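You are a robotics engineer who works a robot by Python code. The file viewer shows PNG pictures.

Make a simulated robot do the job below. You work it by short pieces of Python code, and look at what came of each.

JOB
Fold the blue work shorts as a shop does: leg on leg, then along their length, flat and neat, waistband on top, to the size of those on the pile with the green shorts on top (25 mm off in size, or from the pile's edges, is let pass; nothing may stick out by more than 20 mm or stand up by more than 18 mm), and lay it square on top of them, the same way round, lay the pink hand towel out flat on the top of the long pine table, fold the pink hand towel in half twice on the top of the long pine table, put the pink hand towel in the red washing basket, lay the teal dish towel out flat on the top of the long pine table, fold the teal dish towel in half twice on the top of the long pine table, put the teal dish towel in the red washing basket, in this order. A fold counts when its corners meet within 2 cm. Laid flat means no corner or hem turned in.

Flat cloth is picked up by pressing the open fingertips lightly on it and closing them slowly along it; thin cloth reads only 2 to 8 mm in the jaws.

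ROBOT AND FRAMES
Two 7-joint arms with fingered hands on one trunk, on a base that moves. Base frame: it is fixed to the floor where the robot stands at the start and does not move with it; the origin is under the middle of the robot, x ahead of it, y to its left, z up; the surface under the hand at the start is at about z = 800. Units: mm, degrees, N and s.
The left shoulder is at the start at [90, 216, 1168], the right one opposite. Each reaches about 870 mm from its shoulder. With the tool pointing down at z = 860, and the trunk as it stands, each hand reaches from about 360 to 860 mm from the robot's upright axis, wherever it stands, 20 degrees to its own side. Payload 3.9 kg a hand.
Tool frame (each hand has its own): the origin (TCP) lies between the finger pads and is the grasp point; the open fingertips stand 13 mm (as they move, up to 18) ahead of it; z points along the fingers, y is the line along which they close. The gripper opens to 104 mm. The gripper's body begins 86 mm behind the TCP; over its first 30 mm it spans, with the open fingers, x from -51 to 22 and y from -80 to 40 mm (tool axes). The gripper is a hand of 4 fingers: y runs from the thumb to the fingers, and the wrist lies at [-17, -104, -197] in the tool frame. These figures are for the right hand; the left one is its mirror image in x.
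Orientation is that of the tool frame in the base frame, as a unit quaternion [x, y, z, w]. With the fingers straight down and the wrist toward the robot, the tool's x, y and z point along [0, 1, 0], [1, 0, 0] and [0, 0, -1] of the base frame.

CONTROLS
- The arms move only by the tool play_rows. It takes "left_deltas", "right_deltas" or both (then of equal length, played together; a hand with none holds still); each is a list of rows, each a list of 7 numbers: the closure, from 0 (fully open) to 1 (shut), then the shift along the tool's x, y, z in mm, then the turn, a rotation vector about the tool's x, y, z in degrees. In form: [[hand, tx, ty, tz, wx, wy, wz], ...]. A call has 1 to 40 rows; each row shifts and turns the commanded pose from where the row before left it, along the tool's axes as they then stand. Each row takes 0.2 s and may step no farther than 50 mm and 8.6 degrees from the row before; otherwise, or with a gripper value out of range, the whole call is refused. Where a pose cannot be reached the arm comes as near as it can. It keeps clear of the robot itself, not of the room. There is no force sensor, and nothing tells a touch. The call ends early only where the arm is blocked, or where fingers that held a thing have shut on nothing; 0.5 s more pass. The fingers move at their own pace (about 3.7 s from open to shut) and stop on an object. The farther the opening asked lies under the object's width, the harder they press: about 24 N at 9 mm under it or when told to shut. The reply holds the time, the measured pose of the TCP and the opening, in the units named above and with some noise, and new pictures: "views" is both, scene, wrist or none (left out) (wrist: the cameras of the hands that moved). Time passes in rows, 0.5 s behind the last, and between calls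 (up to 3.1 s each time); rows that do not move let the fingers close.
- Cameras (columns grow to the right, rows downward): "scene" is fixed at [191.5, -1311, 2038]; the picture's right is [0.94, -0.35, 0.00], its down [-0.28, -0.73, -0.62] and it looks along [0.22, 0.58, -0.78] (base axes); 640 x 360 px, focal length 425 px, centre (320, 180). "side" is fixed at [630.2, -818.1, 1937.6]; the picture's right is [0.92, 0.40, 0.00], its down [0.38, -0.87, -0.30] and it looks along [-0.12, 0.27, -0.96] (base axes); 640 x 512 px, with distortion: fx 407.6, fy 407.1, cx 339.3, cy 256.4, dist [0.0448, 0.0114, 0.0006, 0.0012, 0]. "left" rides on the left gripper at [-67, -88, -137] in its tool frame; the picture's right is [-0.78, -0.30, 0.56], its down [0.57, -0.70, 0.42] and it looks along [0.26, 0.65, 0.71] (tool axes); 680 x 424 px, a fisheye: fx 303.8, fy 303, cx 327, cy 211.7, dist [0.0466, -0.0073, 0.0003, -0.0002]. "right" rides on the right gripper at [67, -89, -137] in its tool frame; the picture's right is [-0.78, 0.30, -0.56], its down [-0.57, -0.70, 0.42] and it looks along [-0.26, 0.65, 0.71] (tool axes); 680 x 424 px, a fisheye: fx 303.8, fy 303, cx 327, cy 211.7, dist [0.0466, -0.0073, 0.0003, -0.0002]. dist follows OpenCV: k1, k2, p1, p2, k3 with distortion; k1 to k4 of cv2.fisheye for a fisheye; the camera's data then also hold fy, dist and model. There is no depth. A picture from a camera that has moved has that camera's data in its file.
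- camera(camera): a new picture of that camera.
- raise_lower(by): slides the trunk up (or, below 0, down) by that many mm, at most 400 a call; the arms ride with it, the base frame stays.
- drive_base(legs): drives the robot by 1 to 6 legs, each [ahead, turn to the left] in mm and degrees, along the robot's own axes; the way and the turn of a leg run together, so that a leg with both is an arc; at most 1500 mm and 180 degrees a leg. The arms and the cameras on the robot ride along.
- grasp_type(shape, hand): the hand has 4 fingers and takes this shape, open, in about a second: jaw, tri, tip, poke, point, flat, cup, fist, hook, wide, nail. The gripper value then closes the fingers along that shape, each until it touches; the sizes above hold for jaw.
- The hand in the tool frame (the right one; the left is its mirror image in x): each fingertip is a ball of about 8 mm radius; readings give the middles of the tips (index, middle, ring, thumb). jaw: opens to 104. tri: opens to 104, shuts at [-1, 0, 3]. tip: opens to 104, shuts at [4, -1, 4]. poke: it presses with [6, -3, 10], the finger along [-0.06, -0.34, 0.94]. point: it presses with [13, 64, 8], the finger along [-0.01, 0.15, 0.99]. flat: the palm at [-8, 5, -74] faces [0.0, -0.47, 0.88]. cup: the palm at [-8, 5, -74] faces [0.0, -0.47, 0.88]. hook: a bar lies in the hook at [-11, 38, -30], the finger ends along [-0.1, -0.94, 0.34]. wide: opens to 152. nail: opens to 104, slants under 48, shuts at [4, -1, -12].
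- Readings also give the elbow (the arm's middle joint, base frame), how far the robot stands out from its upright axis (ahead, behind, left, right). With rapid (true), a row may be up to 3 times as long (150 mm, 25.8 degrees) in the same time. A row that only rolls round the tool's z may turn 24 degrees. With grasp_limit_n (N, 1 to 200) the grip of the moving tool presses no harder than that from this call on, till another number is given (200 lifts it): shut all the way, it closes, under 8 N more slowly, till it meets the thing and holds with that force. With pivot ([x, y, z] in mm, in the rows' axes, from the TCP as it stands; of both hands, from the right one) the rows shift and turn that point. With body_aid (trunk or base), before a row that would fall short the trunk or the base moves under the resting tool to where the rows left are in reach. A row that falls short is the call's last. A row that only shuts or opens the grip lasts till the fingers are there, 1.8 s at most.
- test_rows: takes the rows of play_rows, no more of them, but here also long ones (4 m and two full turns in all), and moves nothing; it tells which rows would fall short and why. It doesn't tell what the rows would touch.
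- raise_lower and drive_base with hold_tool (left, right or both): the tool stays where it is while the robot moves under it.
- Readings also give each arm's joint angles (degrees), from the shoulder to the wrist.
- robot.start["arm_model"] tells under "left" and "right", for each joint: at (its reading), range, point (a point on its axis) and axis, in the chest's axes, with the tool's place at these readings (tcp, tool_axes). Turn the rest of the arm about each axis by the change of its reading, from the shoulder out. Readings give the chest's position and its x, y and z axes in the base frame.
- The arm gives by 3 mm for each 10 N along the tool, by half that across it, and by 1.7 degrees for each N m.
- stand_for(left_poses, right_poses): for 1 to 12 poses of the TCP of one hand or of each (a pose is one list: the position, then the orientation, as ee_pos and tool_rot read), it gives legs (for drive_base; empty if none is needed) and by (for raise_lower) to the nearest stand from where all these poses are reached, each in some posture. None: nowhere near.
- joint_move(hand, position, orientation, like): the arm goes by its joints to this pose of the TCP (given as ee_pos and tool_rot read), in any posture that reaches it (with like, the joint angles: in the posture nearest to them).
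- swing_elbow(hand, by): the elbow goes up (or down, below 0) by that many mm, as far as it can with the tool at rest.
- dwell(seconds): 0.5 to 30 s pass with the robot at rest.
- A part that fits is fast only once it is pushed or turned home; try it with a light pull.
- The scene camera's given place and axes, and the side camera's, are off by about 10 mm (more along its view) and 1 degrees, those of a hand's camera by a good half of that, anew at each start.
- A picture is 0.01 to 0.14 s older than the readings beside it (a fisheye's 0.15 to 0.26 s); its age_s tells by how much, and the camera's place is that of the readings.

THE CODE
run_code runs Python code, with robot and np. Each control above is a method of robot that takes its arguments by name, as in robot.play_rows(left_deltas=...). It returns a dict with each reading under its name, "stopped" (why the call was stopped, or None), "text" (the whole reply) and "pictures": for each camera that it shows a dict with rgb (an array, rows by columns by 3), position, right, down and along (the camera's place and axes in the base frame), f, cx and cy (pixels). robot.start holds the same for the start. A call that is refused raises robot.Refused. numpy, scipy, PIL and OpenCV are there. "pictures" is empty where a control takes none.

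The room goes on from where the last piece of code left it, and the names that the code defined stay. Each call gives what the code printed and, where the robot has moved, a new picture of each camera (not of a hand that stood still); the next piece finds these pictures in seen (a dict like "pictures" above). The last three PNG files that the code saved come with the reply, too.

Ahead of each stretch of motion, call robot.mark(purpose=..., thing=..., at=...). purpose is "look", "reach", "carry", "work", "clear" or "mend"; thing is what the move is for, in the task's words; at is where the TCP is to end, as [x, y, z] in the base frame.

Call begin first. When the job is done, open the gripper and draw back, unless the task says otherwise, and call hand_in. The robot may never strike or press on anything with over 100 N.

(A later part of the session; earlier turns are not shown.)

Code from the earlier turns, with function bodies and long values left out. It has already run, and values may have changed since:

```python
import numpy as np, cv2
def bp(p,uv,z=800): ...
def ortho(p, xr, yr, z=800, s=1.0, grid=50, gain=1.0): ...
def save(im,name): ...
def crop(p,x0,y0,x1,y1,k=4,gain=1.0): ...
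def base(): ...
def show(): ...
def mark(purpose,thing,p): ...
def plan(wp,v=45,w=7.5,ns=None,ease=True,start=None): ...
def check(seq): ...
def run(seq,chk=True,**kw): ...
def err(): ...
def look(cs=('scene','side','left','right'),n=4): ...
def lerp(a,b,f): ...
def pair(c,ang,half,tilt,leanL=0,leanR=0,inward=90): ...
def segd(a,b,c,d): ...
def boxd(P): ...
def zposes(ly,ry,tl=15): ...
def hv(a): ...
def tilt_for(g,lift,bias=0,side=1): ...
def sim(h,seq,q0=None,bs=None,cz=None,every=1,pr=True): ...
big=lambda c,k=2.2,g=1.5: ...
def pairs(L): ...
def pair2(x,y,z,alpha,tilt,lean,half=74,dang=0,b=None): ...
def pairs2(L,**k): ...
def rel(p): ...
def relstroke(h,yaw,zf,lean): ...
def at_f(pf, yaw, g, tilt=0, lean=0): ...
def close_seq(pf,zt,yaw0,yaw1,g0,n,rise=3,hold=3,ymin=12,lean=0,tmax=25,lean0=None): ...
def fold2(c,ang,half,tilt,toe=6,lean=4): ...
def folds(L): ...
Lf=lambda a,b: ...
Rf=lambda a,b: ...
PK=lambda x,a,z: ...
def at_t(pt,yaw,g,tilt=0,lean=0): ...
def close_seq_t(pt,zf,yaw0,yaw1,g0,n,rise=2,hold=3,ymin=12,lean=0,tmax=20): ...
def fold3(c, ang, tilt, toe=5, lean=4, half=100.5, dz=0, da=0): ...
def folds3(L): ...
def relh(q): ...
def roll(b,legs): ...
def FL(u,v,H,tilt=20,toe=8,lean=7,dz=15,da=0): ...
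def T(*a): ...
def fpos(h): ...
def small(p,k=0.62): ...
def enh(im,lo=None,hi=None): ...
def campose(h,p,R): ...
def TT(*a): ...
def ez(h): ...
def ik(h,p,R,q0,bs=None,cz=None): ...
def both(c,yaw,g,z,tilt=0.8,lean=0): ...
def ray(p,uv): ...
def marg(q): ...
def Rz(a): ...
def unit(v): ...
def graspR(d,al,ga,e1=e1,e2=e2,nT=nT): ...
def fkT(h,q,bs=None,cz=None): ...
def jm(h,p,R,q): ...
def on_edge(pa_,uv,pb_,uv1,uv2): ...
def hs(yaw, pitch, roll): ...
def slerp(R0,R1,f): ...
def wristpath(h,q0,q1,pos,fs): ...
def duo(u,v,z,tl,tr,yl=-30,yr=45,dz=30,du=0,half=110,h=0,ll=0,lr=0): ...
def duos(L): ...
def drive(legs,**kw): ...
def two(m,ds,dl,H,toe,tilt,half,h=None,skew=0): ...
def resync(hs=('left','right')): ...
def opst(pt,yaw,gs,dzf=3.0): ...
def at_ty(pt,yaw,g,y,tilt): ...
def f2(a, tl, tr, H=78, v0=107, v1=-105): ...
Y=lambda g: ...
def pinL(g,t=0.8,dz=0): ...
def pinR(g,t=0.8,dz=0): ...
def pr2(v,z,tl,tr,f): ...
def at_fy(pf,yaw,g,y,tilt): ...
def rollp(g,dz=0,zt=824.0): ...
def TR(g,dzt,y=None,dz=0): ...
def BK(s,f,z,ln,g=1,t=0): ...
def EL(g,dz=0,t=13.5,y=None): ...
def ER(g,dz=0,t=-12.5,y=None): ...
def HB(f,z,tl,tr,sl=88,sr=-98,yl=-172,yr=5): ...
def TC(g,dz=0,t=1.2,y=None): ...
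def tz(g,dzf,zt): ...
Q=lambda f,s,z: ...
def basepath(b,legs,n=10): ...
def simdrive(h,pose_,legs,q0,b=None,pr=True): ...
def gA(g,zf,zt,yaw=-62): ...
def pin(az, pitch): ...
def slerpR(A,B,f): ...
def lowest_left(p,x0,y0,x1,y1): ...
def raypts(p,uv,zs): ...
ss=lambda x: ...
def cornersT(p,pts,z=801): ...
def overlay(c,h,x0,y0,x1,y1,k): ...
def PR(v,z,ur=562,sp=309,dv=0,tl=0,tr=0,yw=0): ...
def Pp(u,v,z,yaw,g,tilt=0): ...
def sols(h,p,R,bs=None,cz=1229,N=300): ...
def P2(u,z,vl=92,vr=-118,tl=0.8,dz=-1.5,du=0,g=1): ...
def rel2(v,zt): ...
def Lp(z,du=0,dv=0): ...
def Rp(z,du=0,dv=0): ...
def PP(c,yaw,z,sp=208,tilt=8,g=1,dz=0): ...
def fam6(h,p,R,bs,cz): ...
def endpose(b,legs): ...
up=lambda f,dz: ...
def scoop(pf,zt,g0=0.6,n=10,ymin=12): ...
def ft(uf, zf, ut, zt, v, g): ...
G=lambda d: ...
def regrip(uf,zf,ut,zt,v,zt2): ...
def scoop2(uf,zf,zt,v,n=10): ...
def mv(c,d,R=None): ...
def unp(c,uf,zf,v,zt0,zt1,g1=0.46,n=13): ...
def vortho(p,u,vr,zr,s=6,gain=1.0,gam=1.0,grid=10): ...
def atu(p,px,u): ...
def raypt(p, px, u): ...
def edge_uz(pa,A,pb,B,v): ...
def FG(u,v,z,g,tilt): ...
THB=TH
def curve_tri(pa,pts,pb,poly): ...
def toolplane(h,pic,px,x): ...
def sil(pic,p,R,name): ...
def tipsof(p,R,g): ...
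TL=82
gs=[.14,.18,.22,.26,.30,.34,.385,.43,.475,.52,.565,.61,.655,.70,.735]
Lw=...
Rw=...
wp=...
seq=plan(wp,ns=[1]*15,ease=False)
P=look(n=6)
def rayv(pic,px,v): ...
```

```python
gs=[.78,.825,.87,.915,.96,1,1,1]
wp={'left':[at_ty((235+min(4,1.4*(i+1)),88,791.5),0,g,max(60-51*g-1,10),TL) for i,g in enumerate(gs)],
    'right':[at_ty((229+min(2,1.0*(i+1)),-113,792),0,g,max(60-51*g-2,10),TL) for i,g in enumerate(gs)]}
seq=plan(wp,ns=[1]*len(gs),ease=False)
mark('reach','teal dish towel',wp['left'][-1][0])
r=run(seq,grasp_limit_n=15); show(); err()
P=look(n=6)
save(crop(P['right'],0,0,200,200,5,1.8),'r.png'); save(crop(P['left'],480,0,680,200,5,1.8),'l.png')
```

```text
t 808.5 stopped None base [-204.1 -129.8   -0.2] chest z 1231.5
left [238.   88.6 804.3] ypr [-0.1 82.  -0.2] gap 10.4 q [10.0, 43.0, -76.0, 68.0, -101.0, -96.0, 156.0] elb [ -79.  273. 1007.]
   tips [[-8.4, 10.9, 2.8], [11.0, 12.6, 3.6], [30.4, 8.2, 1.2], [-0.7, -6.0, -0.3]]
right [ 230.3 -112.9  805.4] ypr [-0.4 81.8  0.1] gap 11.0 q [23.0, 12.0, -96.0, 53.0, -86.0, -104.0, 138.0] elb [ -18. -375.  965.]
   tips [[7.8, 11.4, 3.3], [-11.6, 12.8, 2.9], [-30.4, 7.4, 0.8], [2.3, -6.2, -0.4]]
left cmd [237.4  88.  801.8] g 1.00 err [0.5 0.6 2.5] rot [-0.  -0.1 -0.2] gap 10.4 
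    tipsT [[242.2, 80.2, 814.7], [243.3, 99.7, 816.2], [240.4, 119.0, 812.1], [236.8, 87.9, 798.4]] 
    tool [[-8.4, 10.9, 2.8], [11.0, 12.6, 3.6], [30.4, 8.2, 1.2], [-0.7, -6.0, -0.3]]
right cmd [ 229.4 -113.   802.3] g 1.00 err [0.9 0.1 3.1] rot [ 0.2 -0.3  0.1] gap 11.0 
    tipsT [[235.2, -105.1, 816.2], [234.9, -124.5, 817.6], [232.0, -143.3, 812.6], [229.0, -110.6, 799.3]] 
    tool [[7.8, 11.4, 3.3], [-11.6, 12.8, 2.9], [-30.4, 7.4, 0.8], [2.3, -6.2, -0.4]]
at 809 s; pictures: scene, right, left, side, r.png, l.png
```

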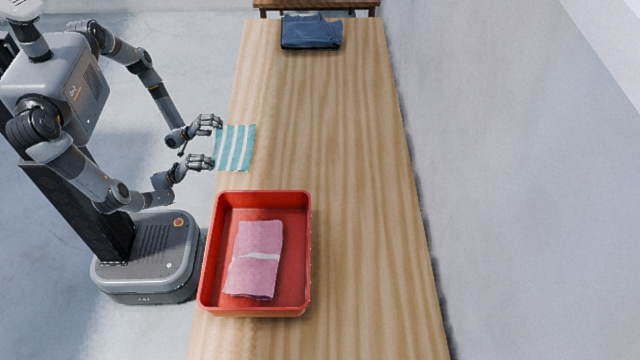

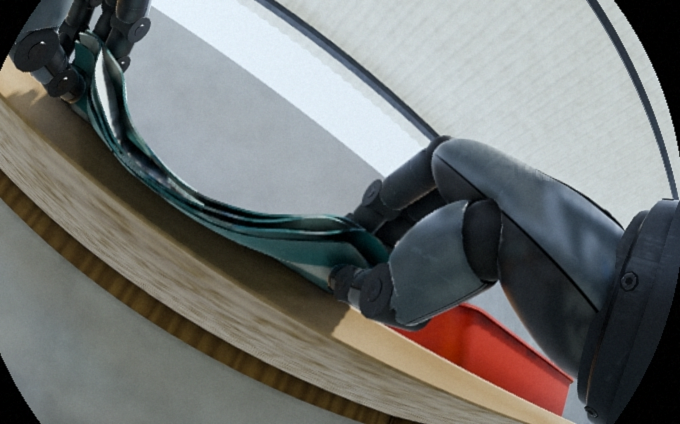

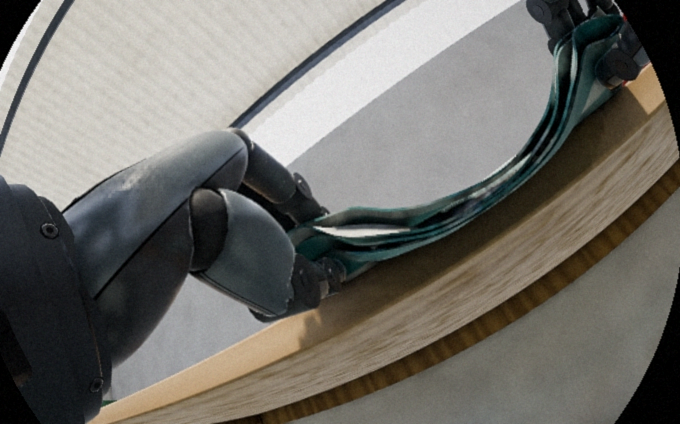

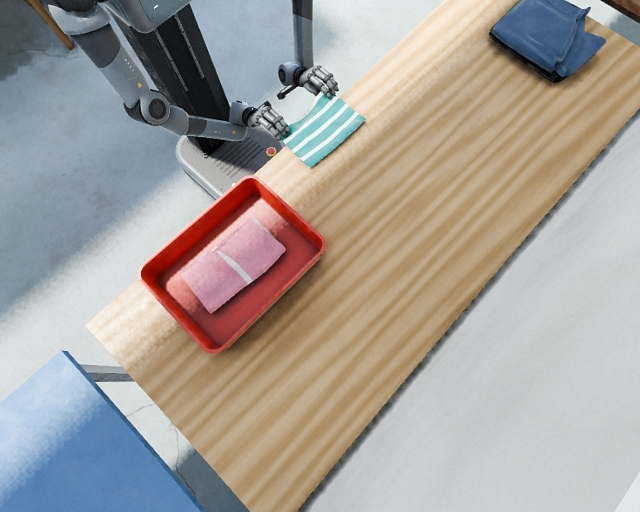

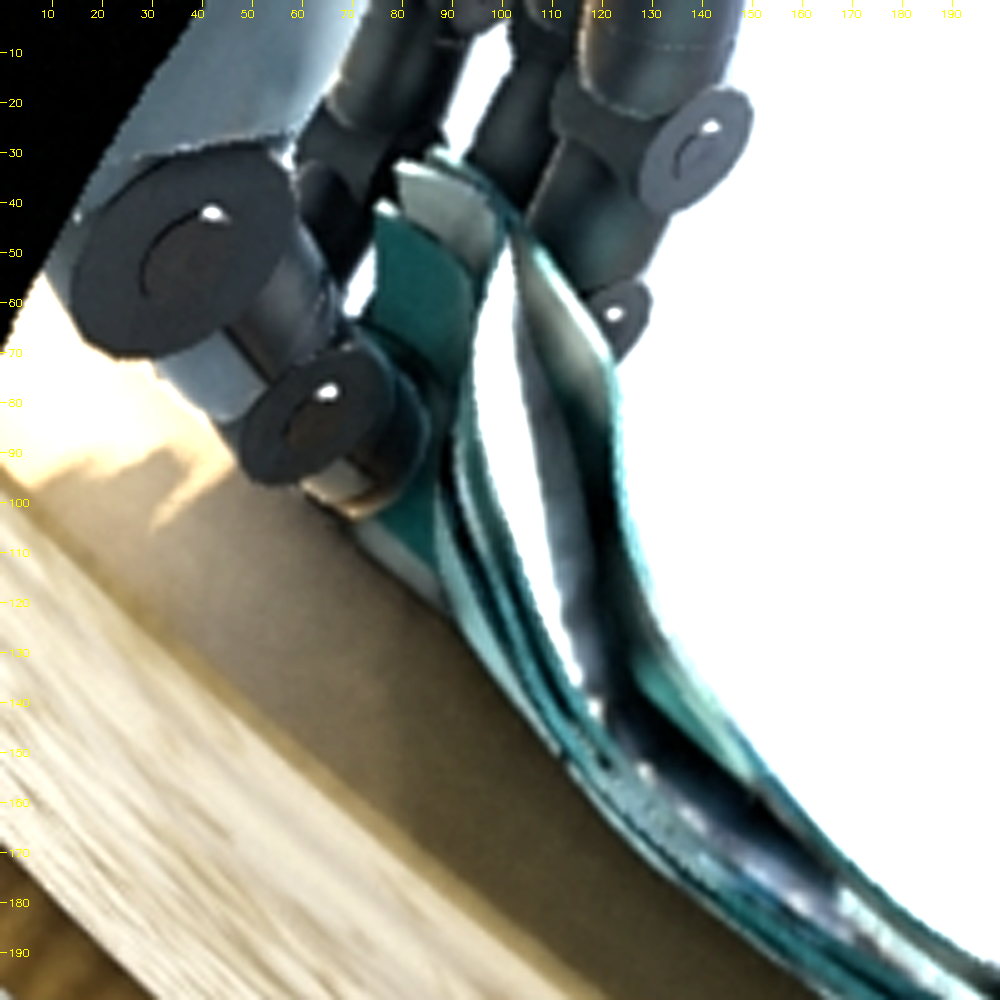

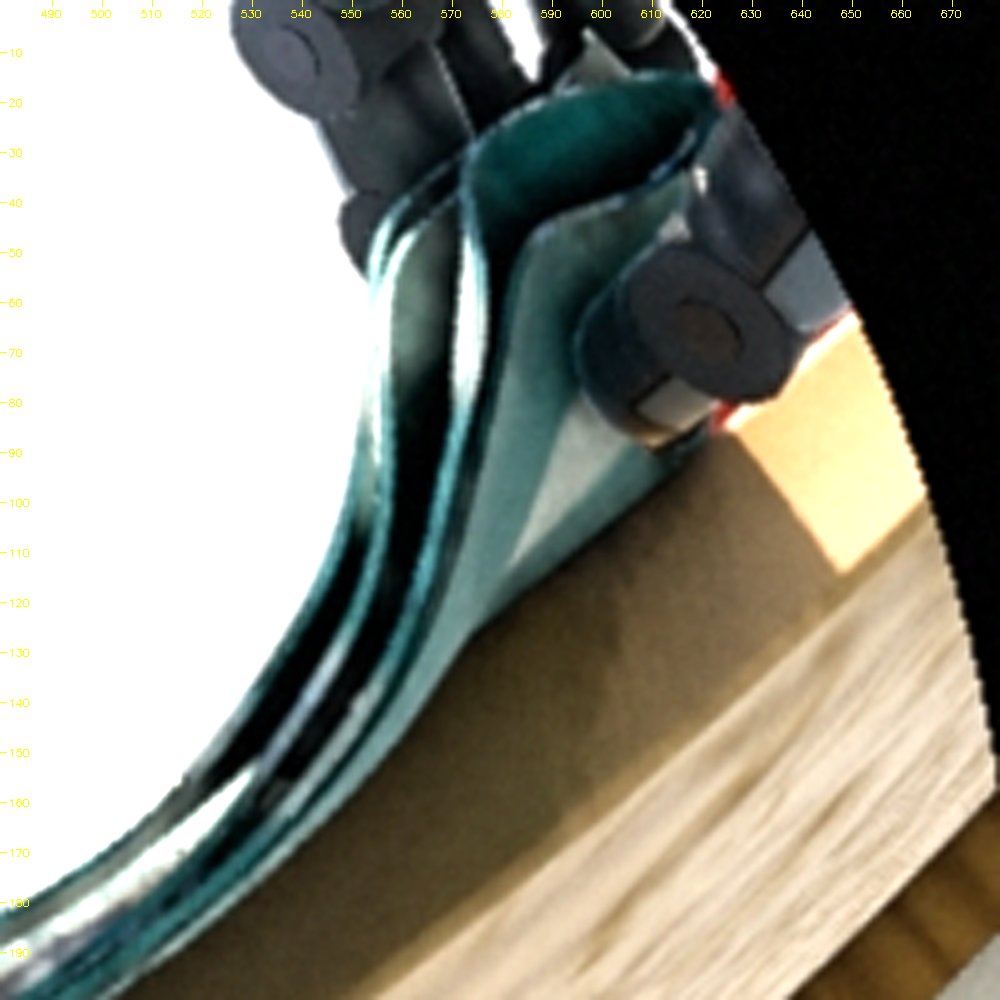

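```python
def pair(c,yaw,z,tilt,sp=205,g=1,dz=0.5):
    l,r=PP(c,yaw,z,sp,tilt,g,dz); return l,r
def mk(lst): return {'left':[a[0] for a in lst],'right':[a[1] for a in lst]}
b0=base()
def tobase(pp,b1,b0):
    out=[]
    for p,R,g in pp:
        Rr=Rz(b1[2]-b0[2]); out.append((np.r_[b1[:2],0]+Rr@(p-np.r_[b0[:2],0]),Rr@R,g))
    return out
lift=[pair((250,-12.5),-2,850,68,sp=202),pair((290,-13),-2,910,45),pair((350,-16),0,965,22),pair((400,-25),5,1030,8),pair((420,-35),10,1080,4)]
sq=plan(mk(lift),ns=[3,4,4,3,3],ease=False)
qs={}
for h in sq: o=sim(h,sq[h],every=4); qs[h]=o[-1][0]
for legs in ([[150,-35]],[[200,-35]],[[200,-42]],[[240,-40]]):
    b1=endpose(b0,legs); st=tobase(lift[-1],b1,b0)
    print(legs,b1.round(),[s[0].round() for s in st])
    lay=[pair((528,-525),-5,1060,3),pair((528,-525),-5,965,3),pair((470,-520),-5,935,6),pair((415,-515),-5,885,10),pair((384,-513),-5,845,10)]
    s2=plan(mk(lay),ns=[6,4,3,3,3],ease=False,start={'left':st[0],'right':st[1]})
    for h in s2:
        o=sim(h,s2[h],q0=qs[h],bs=b1,pr=False)
        print(' ',h,'maxe %.1f'%max(a[1] for a in o),'q6',[int(a[0][5]) for a in o[::3]],'q4',[int(a[0][3]) for a in o[::3]],'q7',[int(a[0][6]) for a in o[::6]],'el',o[9][2].round(),o[-1][2].round())
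```

```text
0 [242.  88. 818.] e 0.0 [9, 50, -76, 77, -98, -91, 153] el [ -80.  293. 1027.] wr [ 27. 108. 759.] box 333.0
4 [271.  89. 881.] e 0.0 [11, 69, -72, 108, -78, -69, 138] el [ -83.  352. 1109.] wr [ 50. 114. 902.] box 231.0
8 [321.  89. 936.] e 0.0 [21, 81, -66, 127, -34, -54, 113] el [ -60.  369. 1172.] wr [ 125.  109. 1042.] box 230.0
12 [ 381.   81. 1009.] e 0.0 [47, 80, -64, 128, 25, -61, 83] el [   8.  352. 1217.] wr [ 235.   90. 1177.] box 323.0
16 [ 402.   66. 1080.] e 0.0 [62, 74, -60, 122, 49, -77, 77] el [  53.  327. 1241.] wr [ 283.   62. 1269.] box 363.0
0 [ 234. -113.  819.] e 0.0 [24, 16, -95, 62, -84, -101, 133] el [ -13. -396.  969.] wr [  19. -127.  760.] box 311.0
4 [ 264. -114.  881.] e 0.0 [26, 28, -87, 95, -67, -88, 111] el [   1. -452.  992.] wr [  42. -123.  902.] box 193.0
8 [ 316. -117.  937.] e 0.0 [30, 30, -72, 112, -34, -82, 87] el [  26. -460. 1010.] wr [ 120. -130. 1043.] box 194.0
12 [ 392. -124. 1009.] e 0.0 [43, 27, -52, 109, 8, -86, 64] el [  91. -435. 1056.] wr [ 248. -149. 1178.] box 322.0
16 [ 438. -136. 1080.] e 0.0 [56, 26, -42, 100, 29, -89, 49] el [ 132. -418. 1110.] wr [ 325. -173. 1269.] box 399.0
[[150, -35]] [ -63. -175.  -35.] [array([ 545., -362., 1080.]), array([ 459., -548., 1080.])]
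  left maxe 0.0 q6 [-80, -90, -93, -87, -93, -97, -98] q4 [119, 112, 108, 105, 112, 113, 111] q7 [80, 96, 109, 122] el [ 419.  -46. 1177.] [ 388.  -68. 1099.]
  right maxe 0.0 q6 [-84, -73, -68, -60, -58, -50, -45] q4 [94, 79, 73, 69, 88, 98, 100] q7 [43, 15, 18, 20] el [  57. -595. 1109.] [-112. -599. 1020.]
[[200, -35]] [ -17. -190.  -35.] [array([ 592., -377., 1080.]), array([ 506., -563., 1080.])]
  left maxe 0.0 q6 [-81, -94, -98, -92, -98, -104, -104] q4 [122, 120, 118, 114, 120, 120, 116] q7 [82, 102, 114, 127] el [ 465.  -48. 1176.] [ 430.  -88. 1092.]
  right maxe 0.0 q6 [-85, -78, -73, -64, -61, -51, -46] q4 [98, 92, 89, 86, 100, 109, 110] q7 [44, 20, 22, 22] el [  60. -626. 1084.] [-113. -609. 1018.]
[[200, -42]] [ -22. -200.  -42.] [array([ 560., -461., 1080.]), array([ 451., -635., 1080.])]
  left maxe 0.0 q6 [-80, -91, -97, -91, -98, -105, -105] q4 [124, 127, 126, 122, 128, 127, 123] q7 [82, 105, 117, 129] el [ 473.  -51. 1190.] [ 443.  -97. 1096.]
  right maxe 0.0 q6 [-85, -75, -70, -62, -60, -52, -47] q4 [95, 84, 80, 77, 93, 103, 104] q7 [44, 18, 21, 22] el [  57. -617. 1099.] [-113. -609. 1014.]
[[240, -40]] [  17. -211.  -40.] [array([ 607., -451., 1080.]), array([ 504., -628., 1080.])]
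  left maxe 0.0 q6 [-81, -96, -102, -96, -103, -110, -110] q4 [125, 132, 131, 127, 131, 129, 124] q7 [83, 109, 120, 133] el [ 507.  -57. 1184.] [ 472. -115. 1086.]
  right maxe 0.0 q6 [-86, -80, -74, -66, -62, -53, -47] q4 [99, 96, 94, 91, 105, 113, 113] q7 [45, 22, 24, 23] el [  62. -643. 1077.] [-112. -617. 1014.]
at 809 s; pictures: none, as the robot has not moved
```

```python
mark('carry','teal dish towel',np.array([420,-35,1080.]))
sq=plan(mk(lift),ns=[3,4,4,3,3],ease=False)
print(check(sq))
r=run(sq); show()
P=look(n=4)
save(crop(P['side'],230,40,430,240,5,1.0),'s.png')
```

```text
None
t 812.5 stopped None base [-204.1 -129.8   -0.2] chest z 1231.8
left [ 403.4   66.4 1082.1] ypr [9.9 3.9 0.2] gap 7.0 q [64.0, 72.0, -61.0, 121.0, 49.0, -77.0, 77.0] elb [  56.  327. 1243.]
   tips [[-8.0, 10.5, 5.0], [10.9, 10.5, 2.1], [29.9, 5.1, 1.1], [-1.0, -7.3, 0.7]]
right [ 439.6 -136.2 1083.1] ypr [10.2  3.9 -0.2] gap 4.9 q [55.0, 26.0, -41.0, 100.0, 29.0, -90.0, 48.0] elb [ 133. -414. 1109.]
   tips [[8.3, 10.0, 3.8], [-10.5, 9.0, 3.2], [-29.8, 3.4, 1.7], [1.6, -6.9, 2.0]]
at 813 s; pictures: scene, right, left, side, s.png
```

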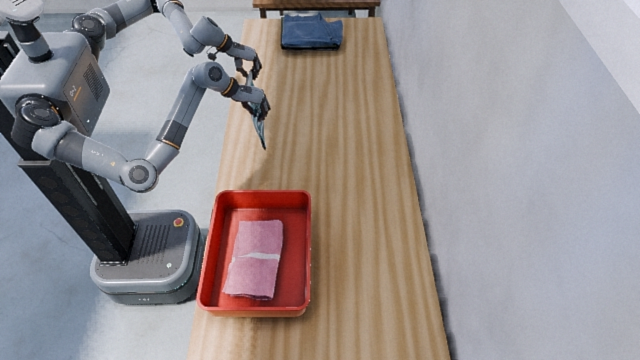

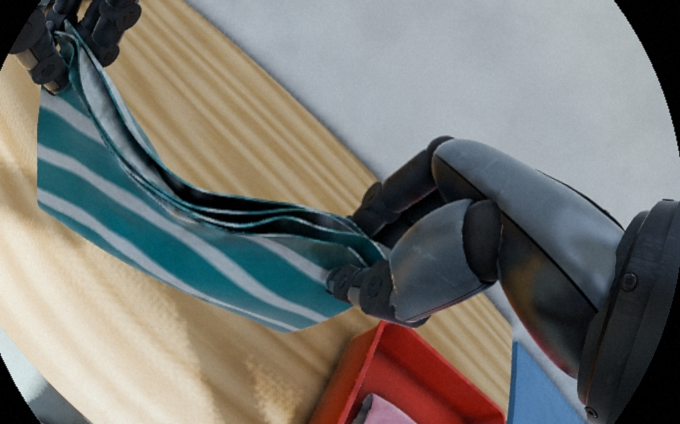

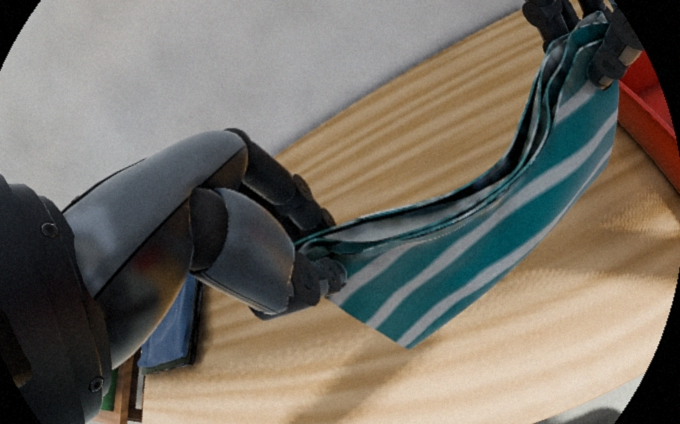

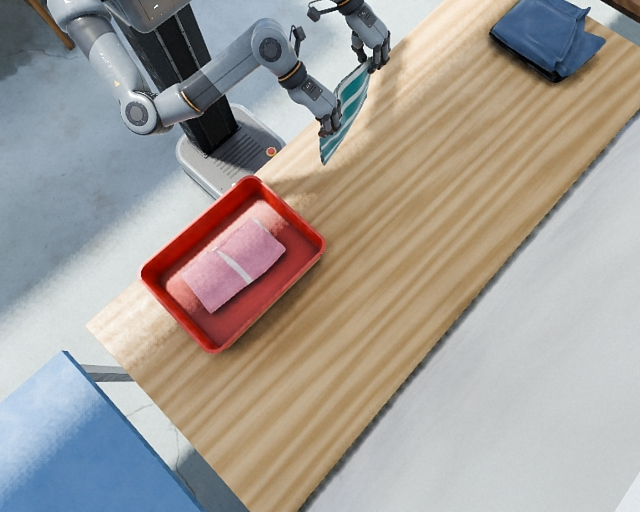

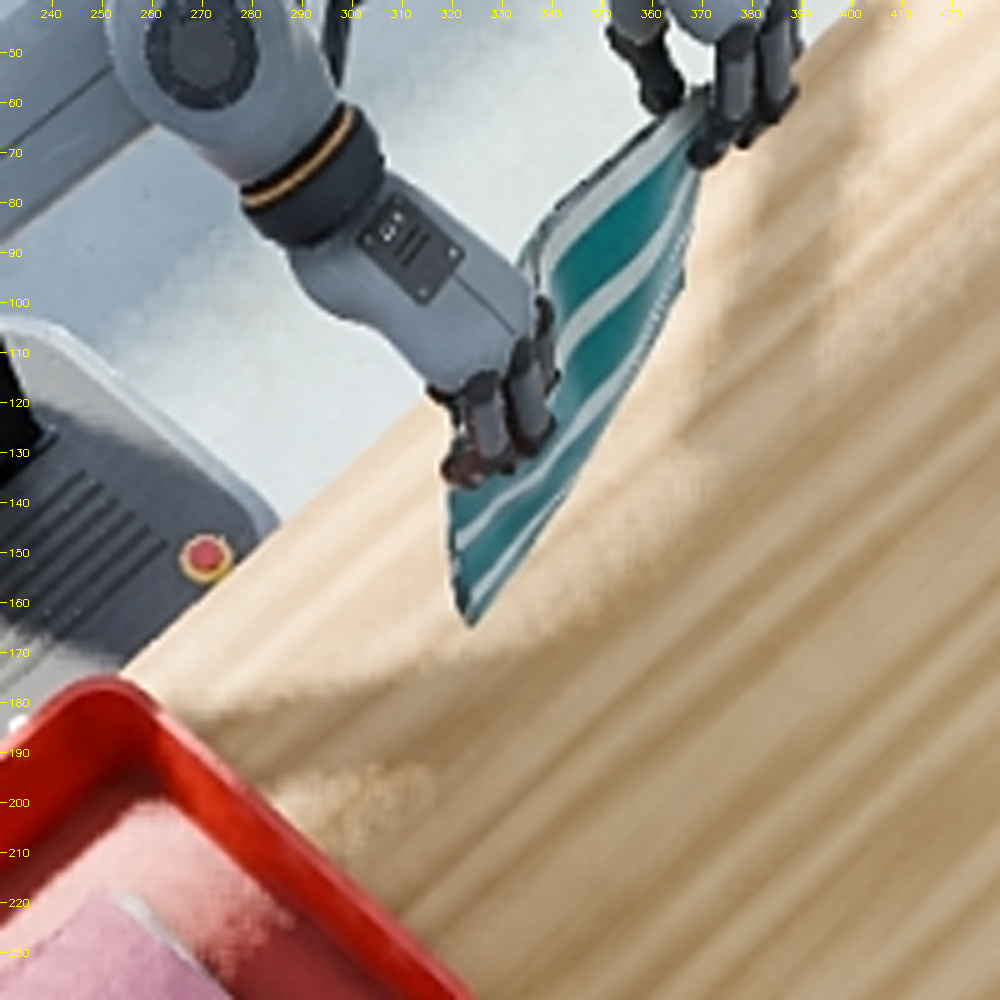

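```python
print('left bottom',TT((P['right'],(38,205)),(P['left'],(407,347)),(P['side'],(366,97))))
print('right bottom',TT((P['right'],(290,331)),(P['left'],(614,145)),(P['side'],(324,164.5))))
save(crop(P['right'],0,0,170,170,6,1.8),'r.png'); save(crop(P['left'],490,0,660,170,6,1.8),'l.png')
```

```text
left bottom (array([379.2,  92.4, 917.8]), array([3.3, 6.2, 5.3]))
right bottom (array([ 453.8, -170.6,  958.1]), array([6.6, 7.7, 6.8]))
at 813 s; pictures: r.png, l.png
```

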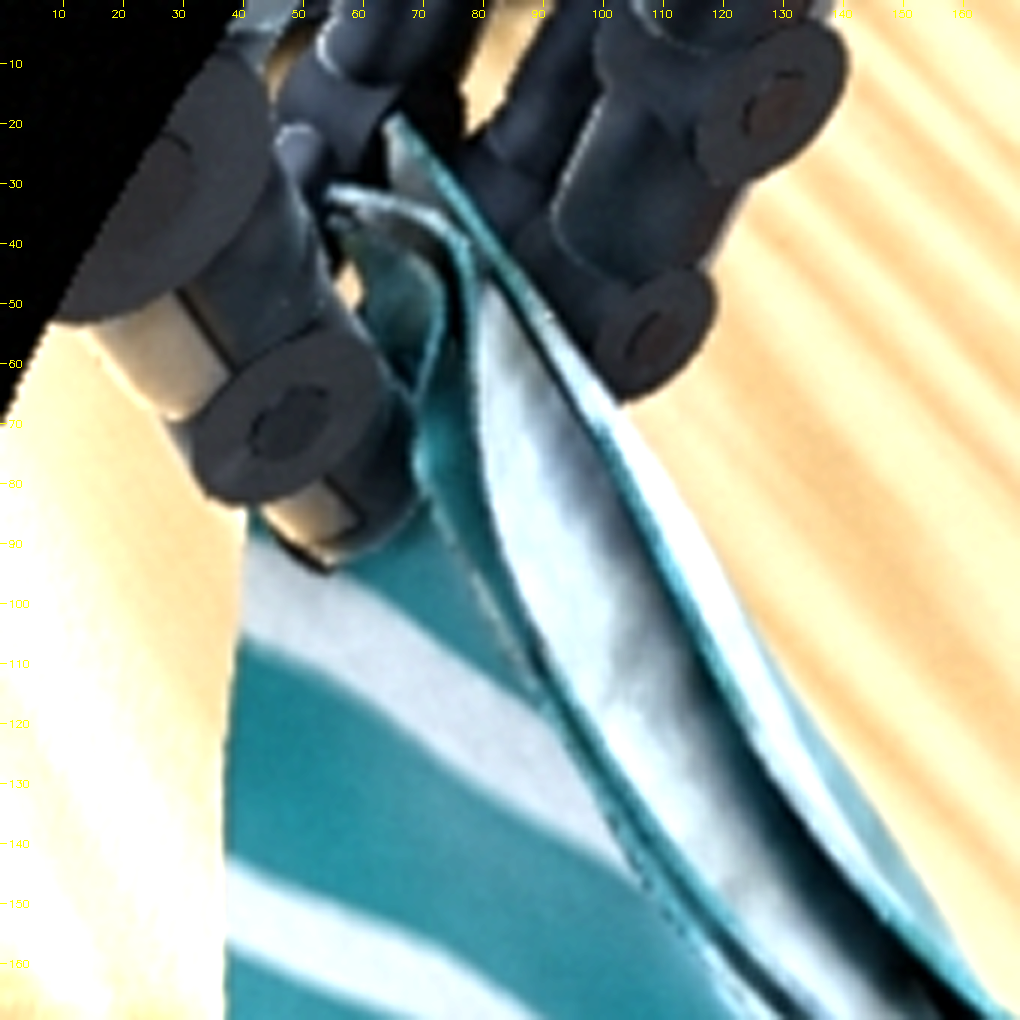

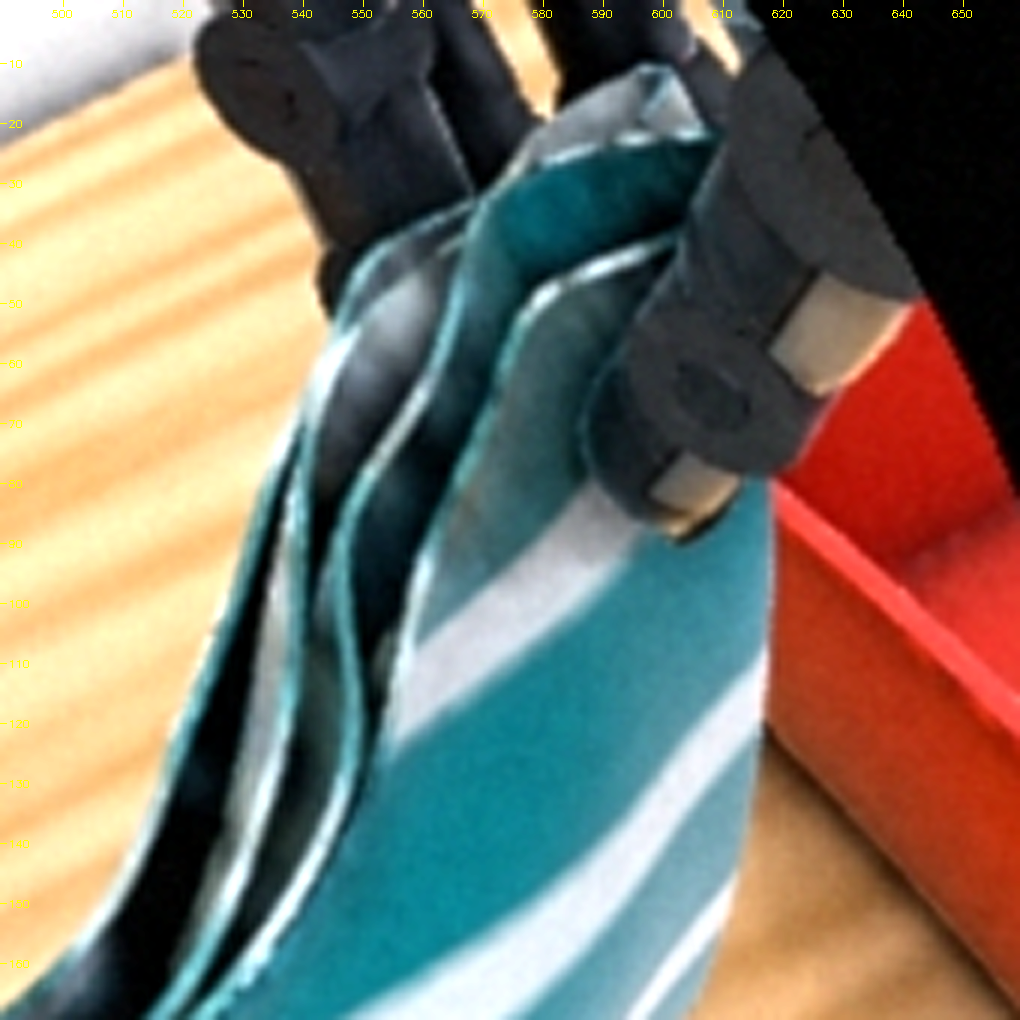

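```python
mark('carry','teal dish towel',np.array([502,-455,1080.]))
r=drive([[150,-35]]); resync(); show(); err()
P=look(n=4)
save(np.asarray(ortho(P['side'],(250,650),(-780,-260),825,2.0,20,1.0)),'o2.png')
save(np.asarray(ortho(P['right'],(250,650),(-780,-260),825,2.0,20,1.0)),'o3.png')
save(np.asarray(ortho(P['left'],(250,650),(-780,-260),825,2.0,20,1.0)),'o4.png')
```

```text
t 815.1 stopped None base [ -70.8 -170.8  -34.8] chest z 1231.6
left [ 541.9 -361.4 1081.4] ypr [-25.1   3.9  -0.1] gap 7.0 q [64.0, 73.0, -61.0, 121.0, 49.0, -77.0, 77.0] elb [ 406.   54. 1242.]
   tips [[-8.0, 10.5, 5.0], [10.9, 10.5, 2.1], [29.9, 5.1, 1.1], [-1.0, -7.3, 0.7]]
right [ 454.7 -548.  1082.6] ypr [-25.1   3.9   0.2] gap 4.6 q [55.0, 26.0, -40.0, 100.0, 29.0, -89.0, 48.0] elb [  43. -599. 1108.]
   tips [[8.3, 10.0, 3.8], [-10.5, 9.0, 3.2], [-29.8, 3.4, 1.7], [1.6, -6.9, 2.0]]
left cmd [ 541.9 -361.4 1080. ] g 1.00 err [0.  0.  1.4] rot [0. 0. 0.] gap 7.0 
    tipsT [[548.3, -373.3, 1077.1], [556.2, -356.1, 1080.0], [559.3, -336.5, 1080.6], [535.0, -359.3, 1080.2]] 
    tool [[-8.0, 10.5, 5.0], [10.9, 10.5, 2.1], [29.9, 5.1, 1.1], [-1.0, -7.3, 0.7]]
right cmd [ 454.7 -548.  1080.5] g 1.00 err [0.  0.  2.1] rot [0. 0. 0.] gap 4.6 
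    tipsT [[467.5, -544.8, 1079.5], [458.6, -561.3, 1080.0], [445.2, -576.4, 1081.0], [449.3, -543.6, 1080.1]] 
    tool [[8.3, 10.0, 3.8], [-10.5, 9.0, 3.2], [-29.8, 3.4, 1.7], [1.6, -6.9, 2.0]]
at 817 s; pictures: scene, right, left, side, o2.png, o3.png, o4.png
```

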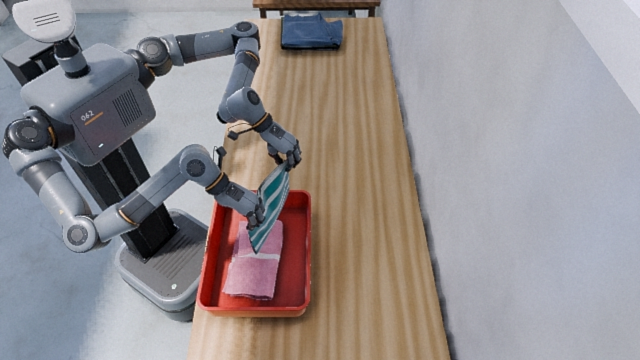

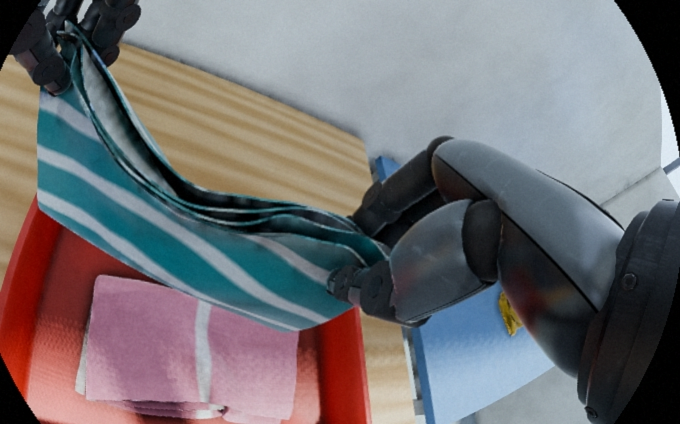

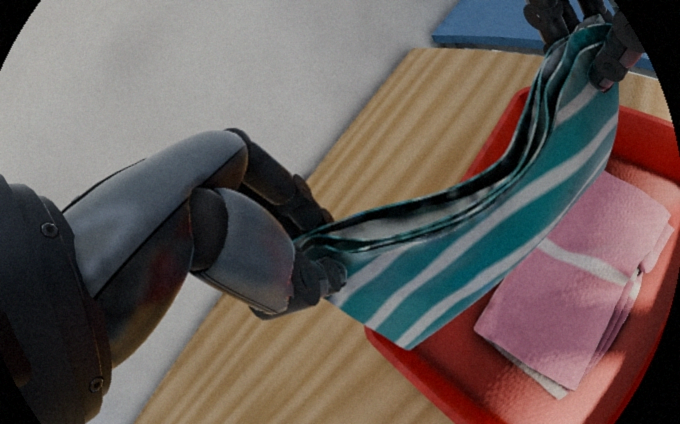

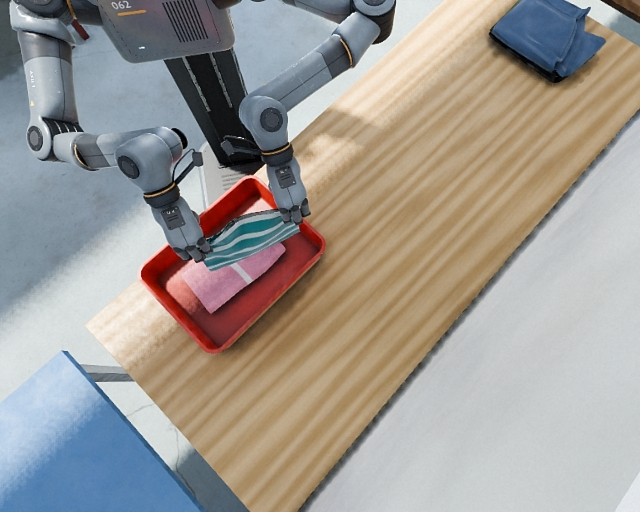

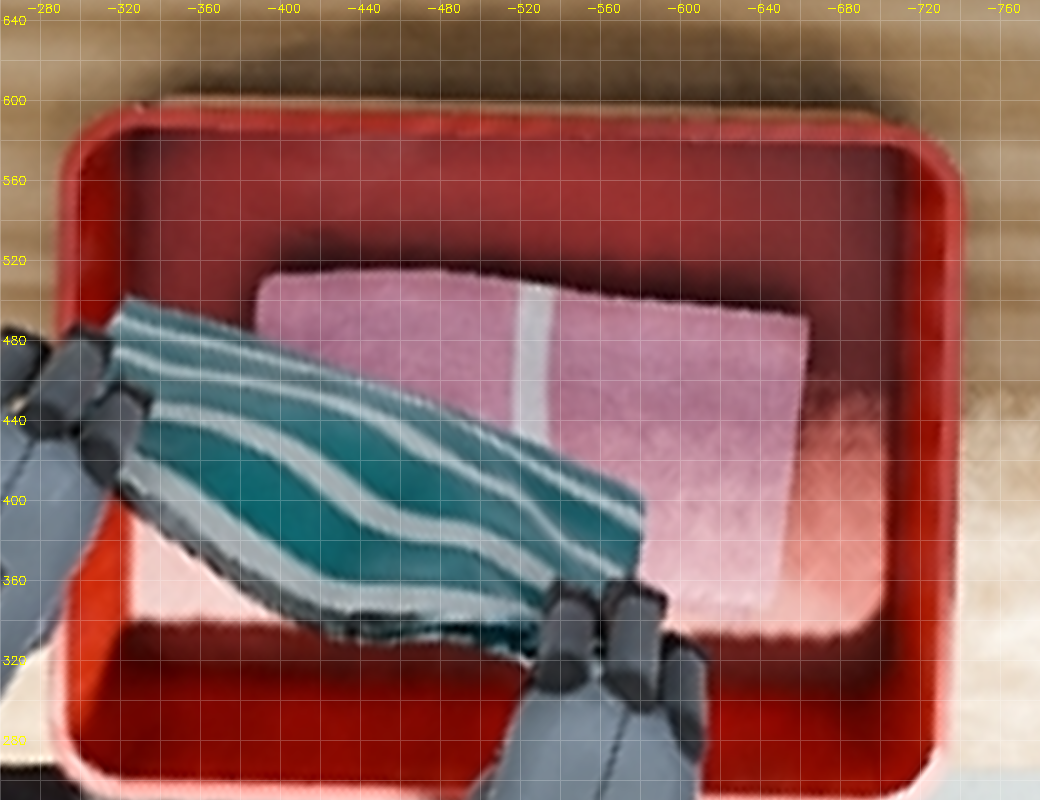

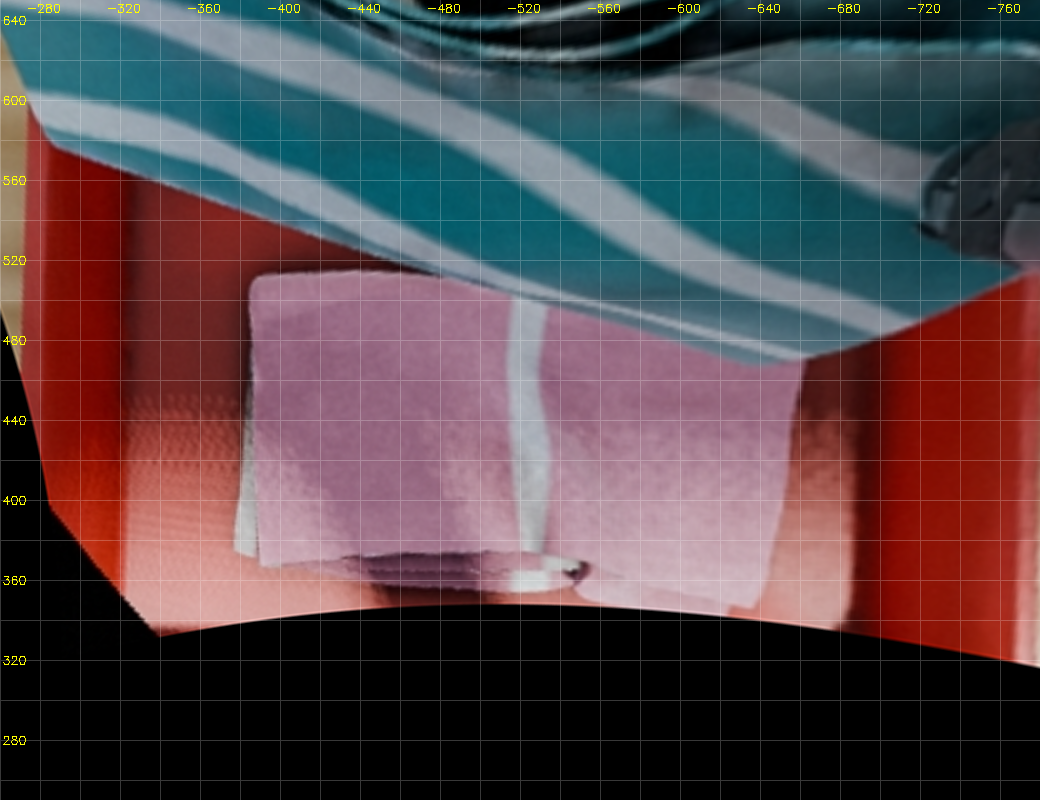

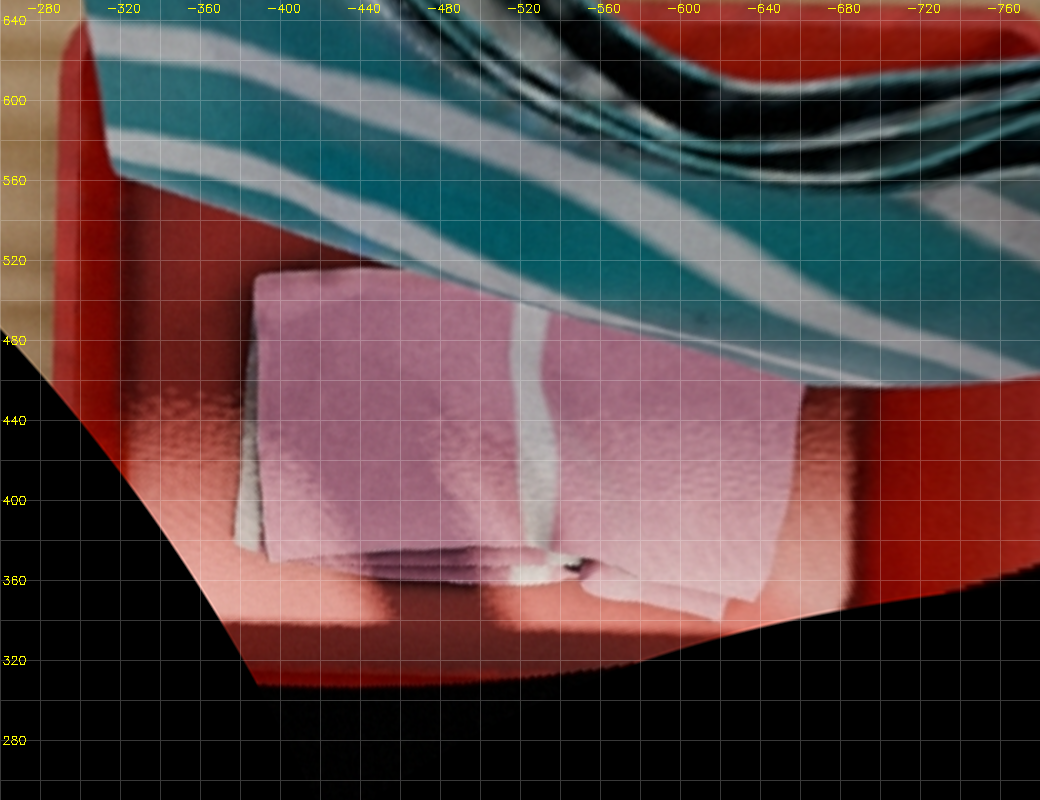

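```python
save(crop(P['side'],190,190,320,290,8,1.2),'s.png'); save(crop(P['right'],30,0,400,340,2.7,1.4),'r.png')
```

```text
at 817 s; pictures: s.png, r.png
```

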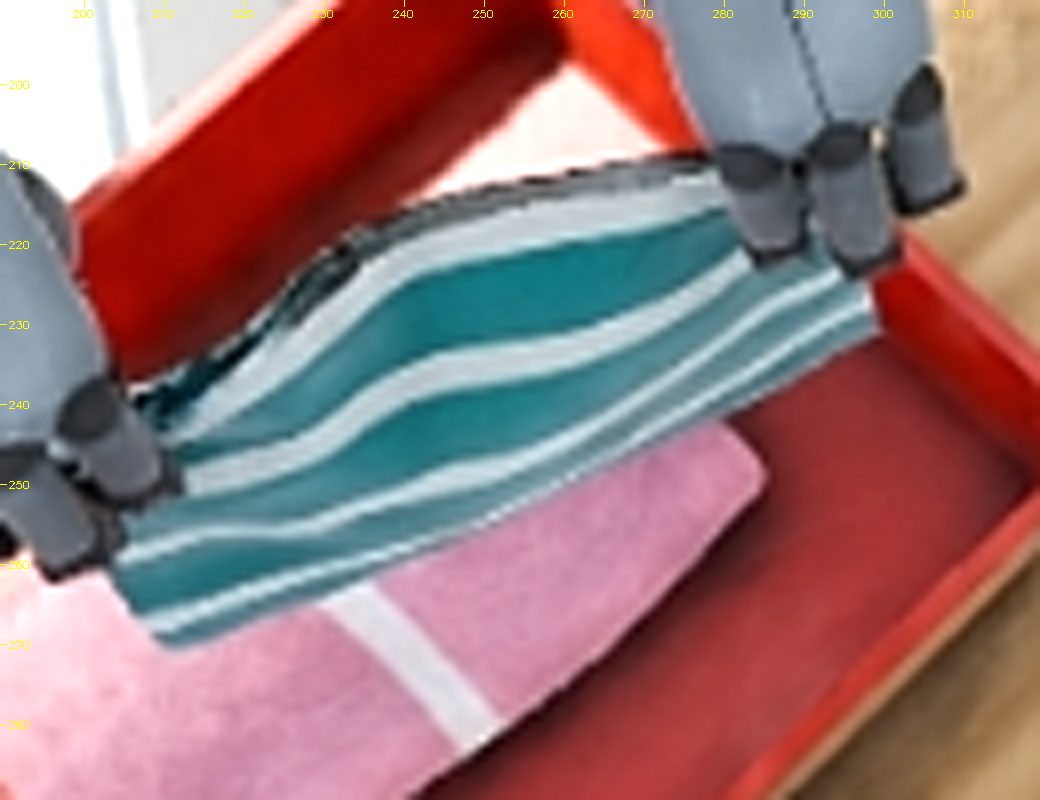

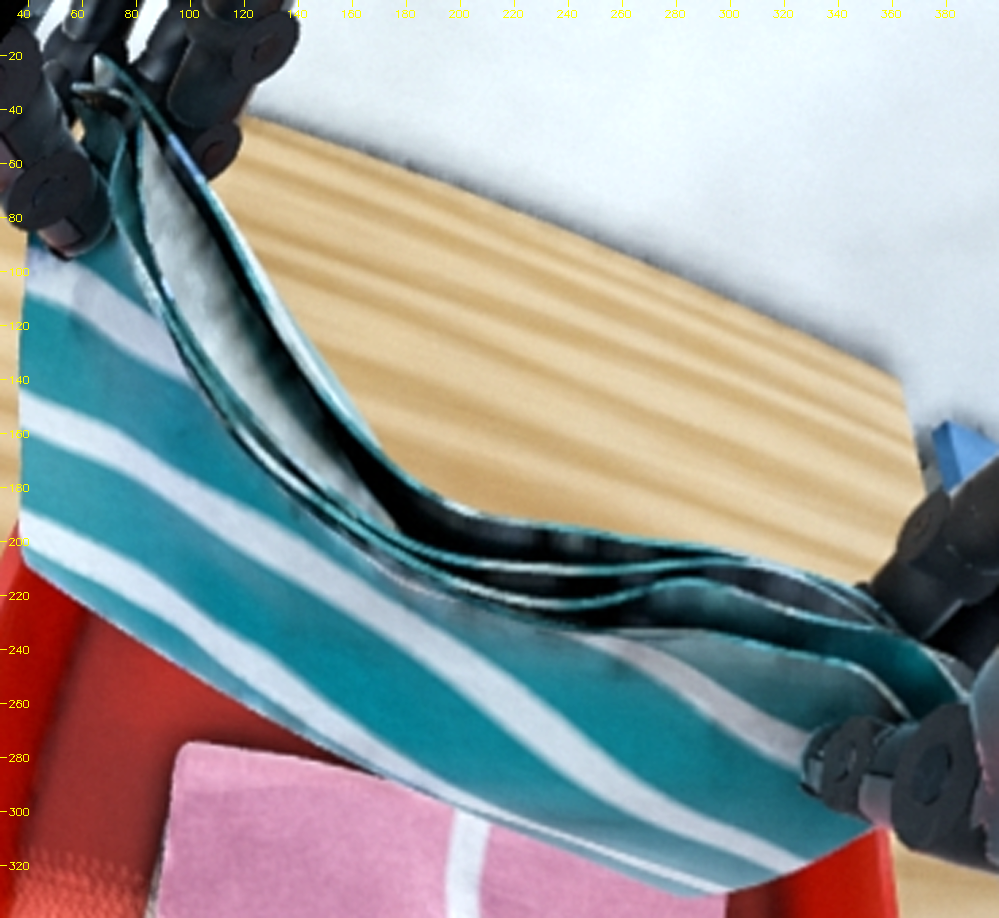

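```python
S=208
lay=[pair((527,-526),-5,1030,3,sp=207,dz=0),pair((527,-526),-5,961,3,sp=S,dz=0),pair((515,-525),-5,947,4,sp=S,dz=0),pair((485,-522),-5,934,6,sp=S,dz=0),
     pair((450,-519),-5,910,8,sp=S,dz=0),pair((420,-516),-5,880,10,sp=S,dz=0),pair((402,-514),-5,857,11,sp=S,dz=0),pair((396,-513.5),-5,846,11,sp=S,dz=0)]
sq=plan(mk(lay),ns=[7,4,2,2,3,3,2,2],ease=False)
print(check(sq))
for h in sq: sim(h,sq[h],every=6)
```

```text
None
0 [ 541. -375. 1078.] e 0.0 [65, 69, -62, 118, 48, -80, 80] el [ 408.   34. 1236.] wr [ 439. -315. 1267.] box 374.0
6 [ 536. -423. 1030.] e 0.0 [68, 52, -69, 106, 42, -92, 97] el [ 415.  -45. 1205.] wr [ 423. -396. 1221.] box 404.0
12 [ 524. -421.  947.] e 0.0 [62, 49, -75, 104, 33, -87, 103] el [ 408.  -45. 1169.] wr [ 408. -394. 1136.] box 391.0
18 [ 449. -414.  901.] e 0.0 [57, 45, -82, 111, 21, -94, 114] el [ 397.  -50. 1136.] wr [ 318. -386. 1079.] box 312.0
24 [ 405. -410.  846.] e 0.0 [53, 39, -89, 109, 12, -96, 122] el [ 382.  -63. 1104.] wr [ 267. -381. 1019.] box 270.0
0 [ 469. -566. 1078.] e 0.0 [57, 26, -40, 94, 32, -85, 43] el [  45. -601. 1115.] wr [ 354. -538. 1267.] box 428.0
6 [ 518. -629. 1030.] e 0.0 [62, 25, -39, 71, 48, -66, 14] el [  63. -597. 1137.] wr [ 402. -636. 1221.] box 524.0
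12 [ 506. -629.  947.] e 0.0 [53, 24, -42, 71, 43, -58, 14] el [  41. -592. 1097.] wr [ 387. -635. 1136.] box 511.0
18 [ 430. -622.  901.] e 0.0 [35, 33, -40, 92, 35, -53, 19] el [ -52. -604. 1045.] wr [ 297. -627. 1079.] box 434.0
24 [ 387. -617.  846.] e 0.0 [24, 36, -41, 96, 28, -45, 19] el [-103. -592. 1019.] wr [ 246. -622. 1019.] box 394.0
at 817 s; pictures: scene, side
```

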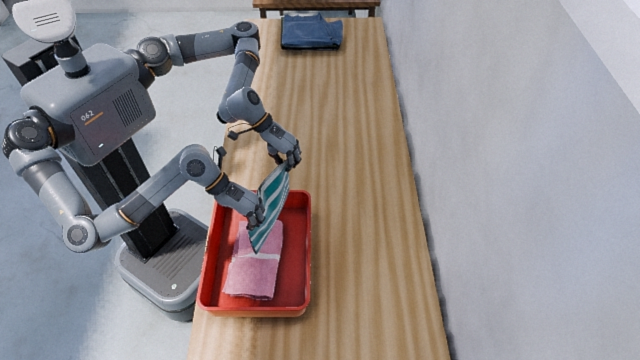

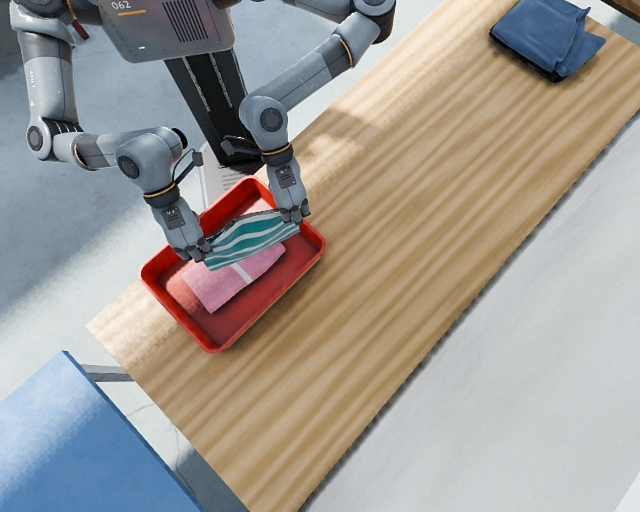

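```python
mark('carry','teal dish towel',np.array([396,-513.5,846.]))
sq=plan(mk([lay[0],pair((527,-526),-5,968,3,sp=S,dz=0)]),ns=[7,4],ease=False)
r=run(sq); show()
P=look(n=4)
save(np.asarray(ortho(P['side'],(330,620),(-720,-330),818,2.6,20,1.0)),'o2.png')
save(np.asarray(ortho(P['right'],(330,620),(-720,-330),818,2.6,20,1.2)),'o3.png')
```

```text
t 819.6 stopped None base [ -71.1 -170.7  -34.9] chest z 1230.9
left [ 534.4 -421.8  970.4] ypr [-5.3  3.3 -0.1] gap 7.0 q [64.0, 50.0, -73.0, 104.0, 36.0, -88.0, 100.0] elb [ 415.  -44. 1179.]
   tips [[-8.0, 10.5, 5.0], [10.9, 10.5, 2.1], [29.9, 5.1, 1.1], [-1.0, -7.3, 0.7]]
right [ 516.6 -629.   970.1] ypr [-5.   3.2 -0.1] gap 4.6 q [57.0, 23.0, -41.0, 69.0, 44.0, -61.0, 13.0] elb [  57. -588. 1109.]
   tips [[8.3, 10.0, 3.8], [-10.5, 9.0, 3.2], [-29.8, 3.4, 1.7], [1.6, -6.9, 2.0]]
at 820 s; pictures: scene, right, left, side, o2.png, o3.png
```

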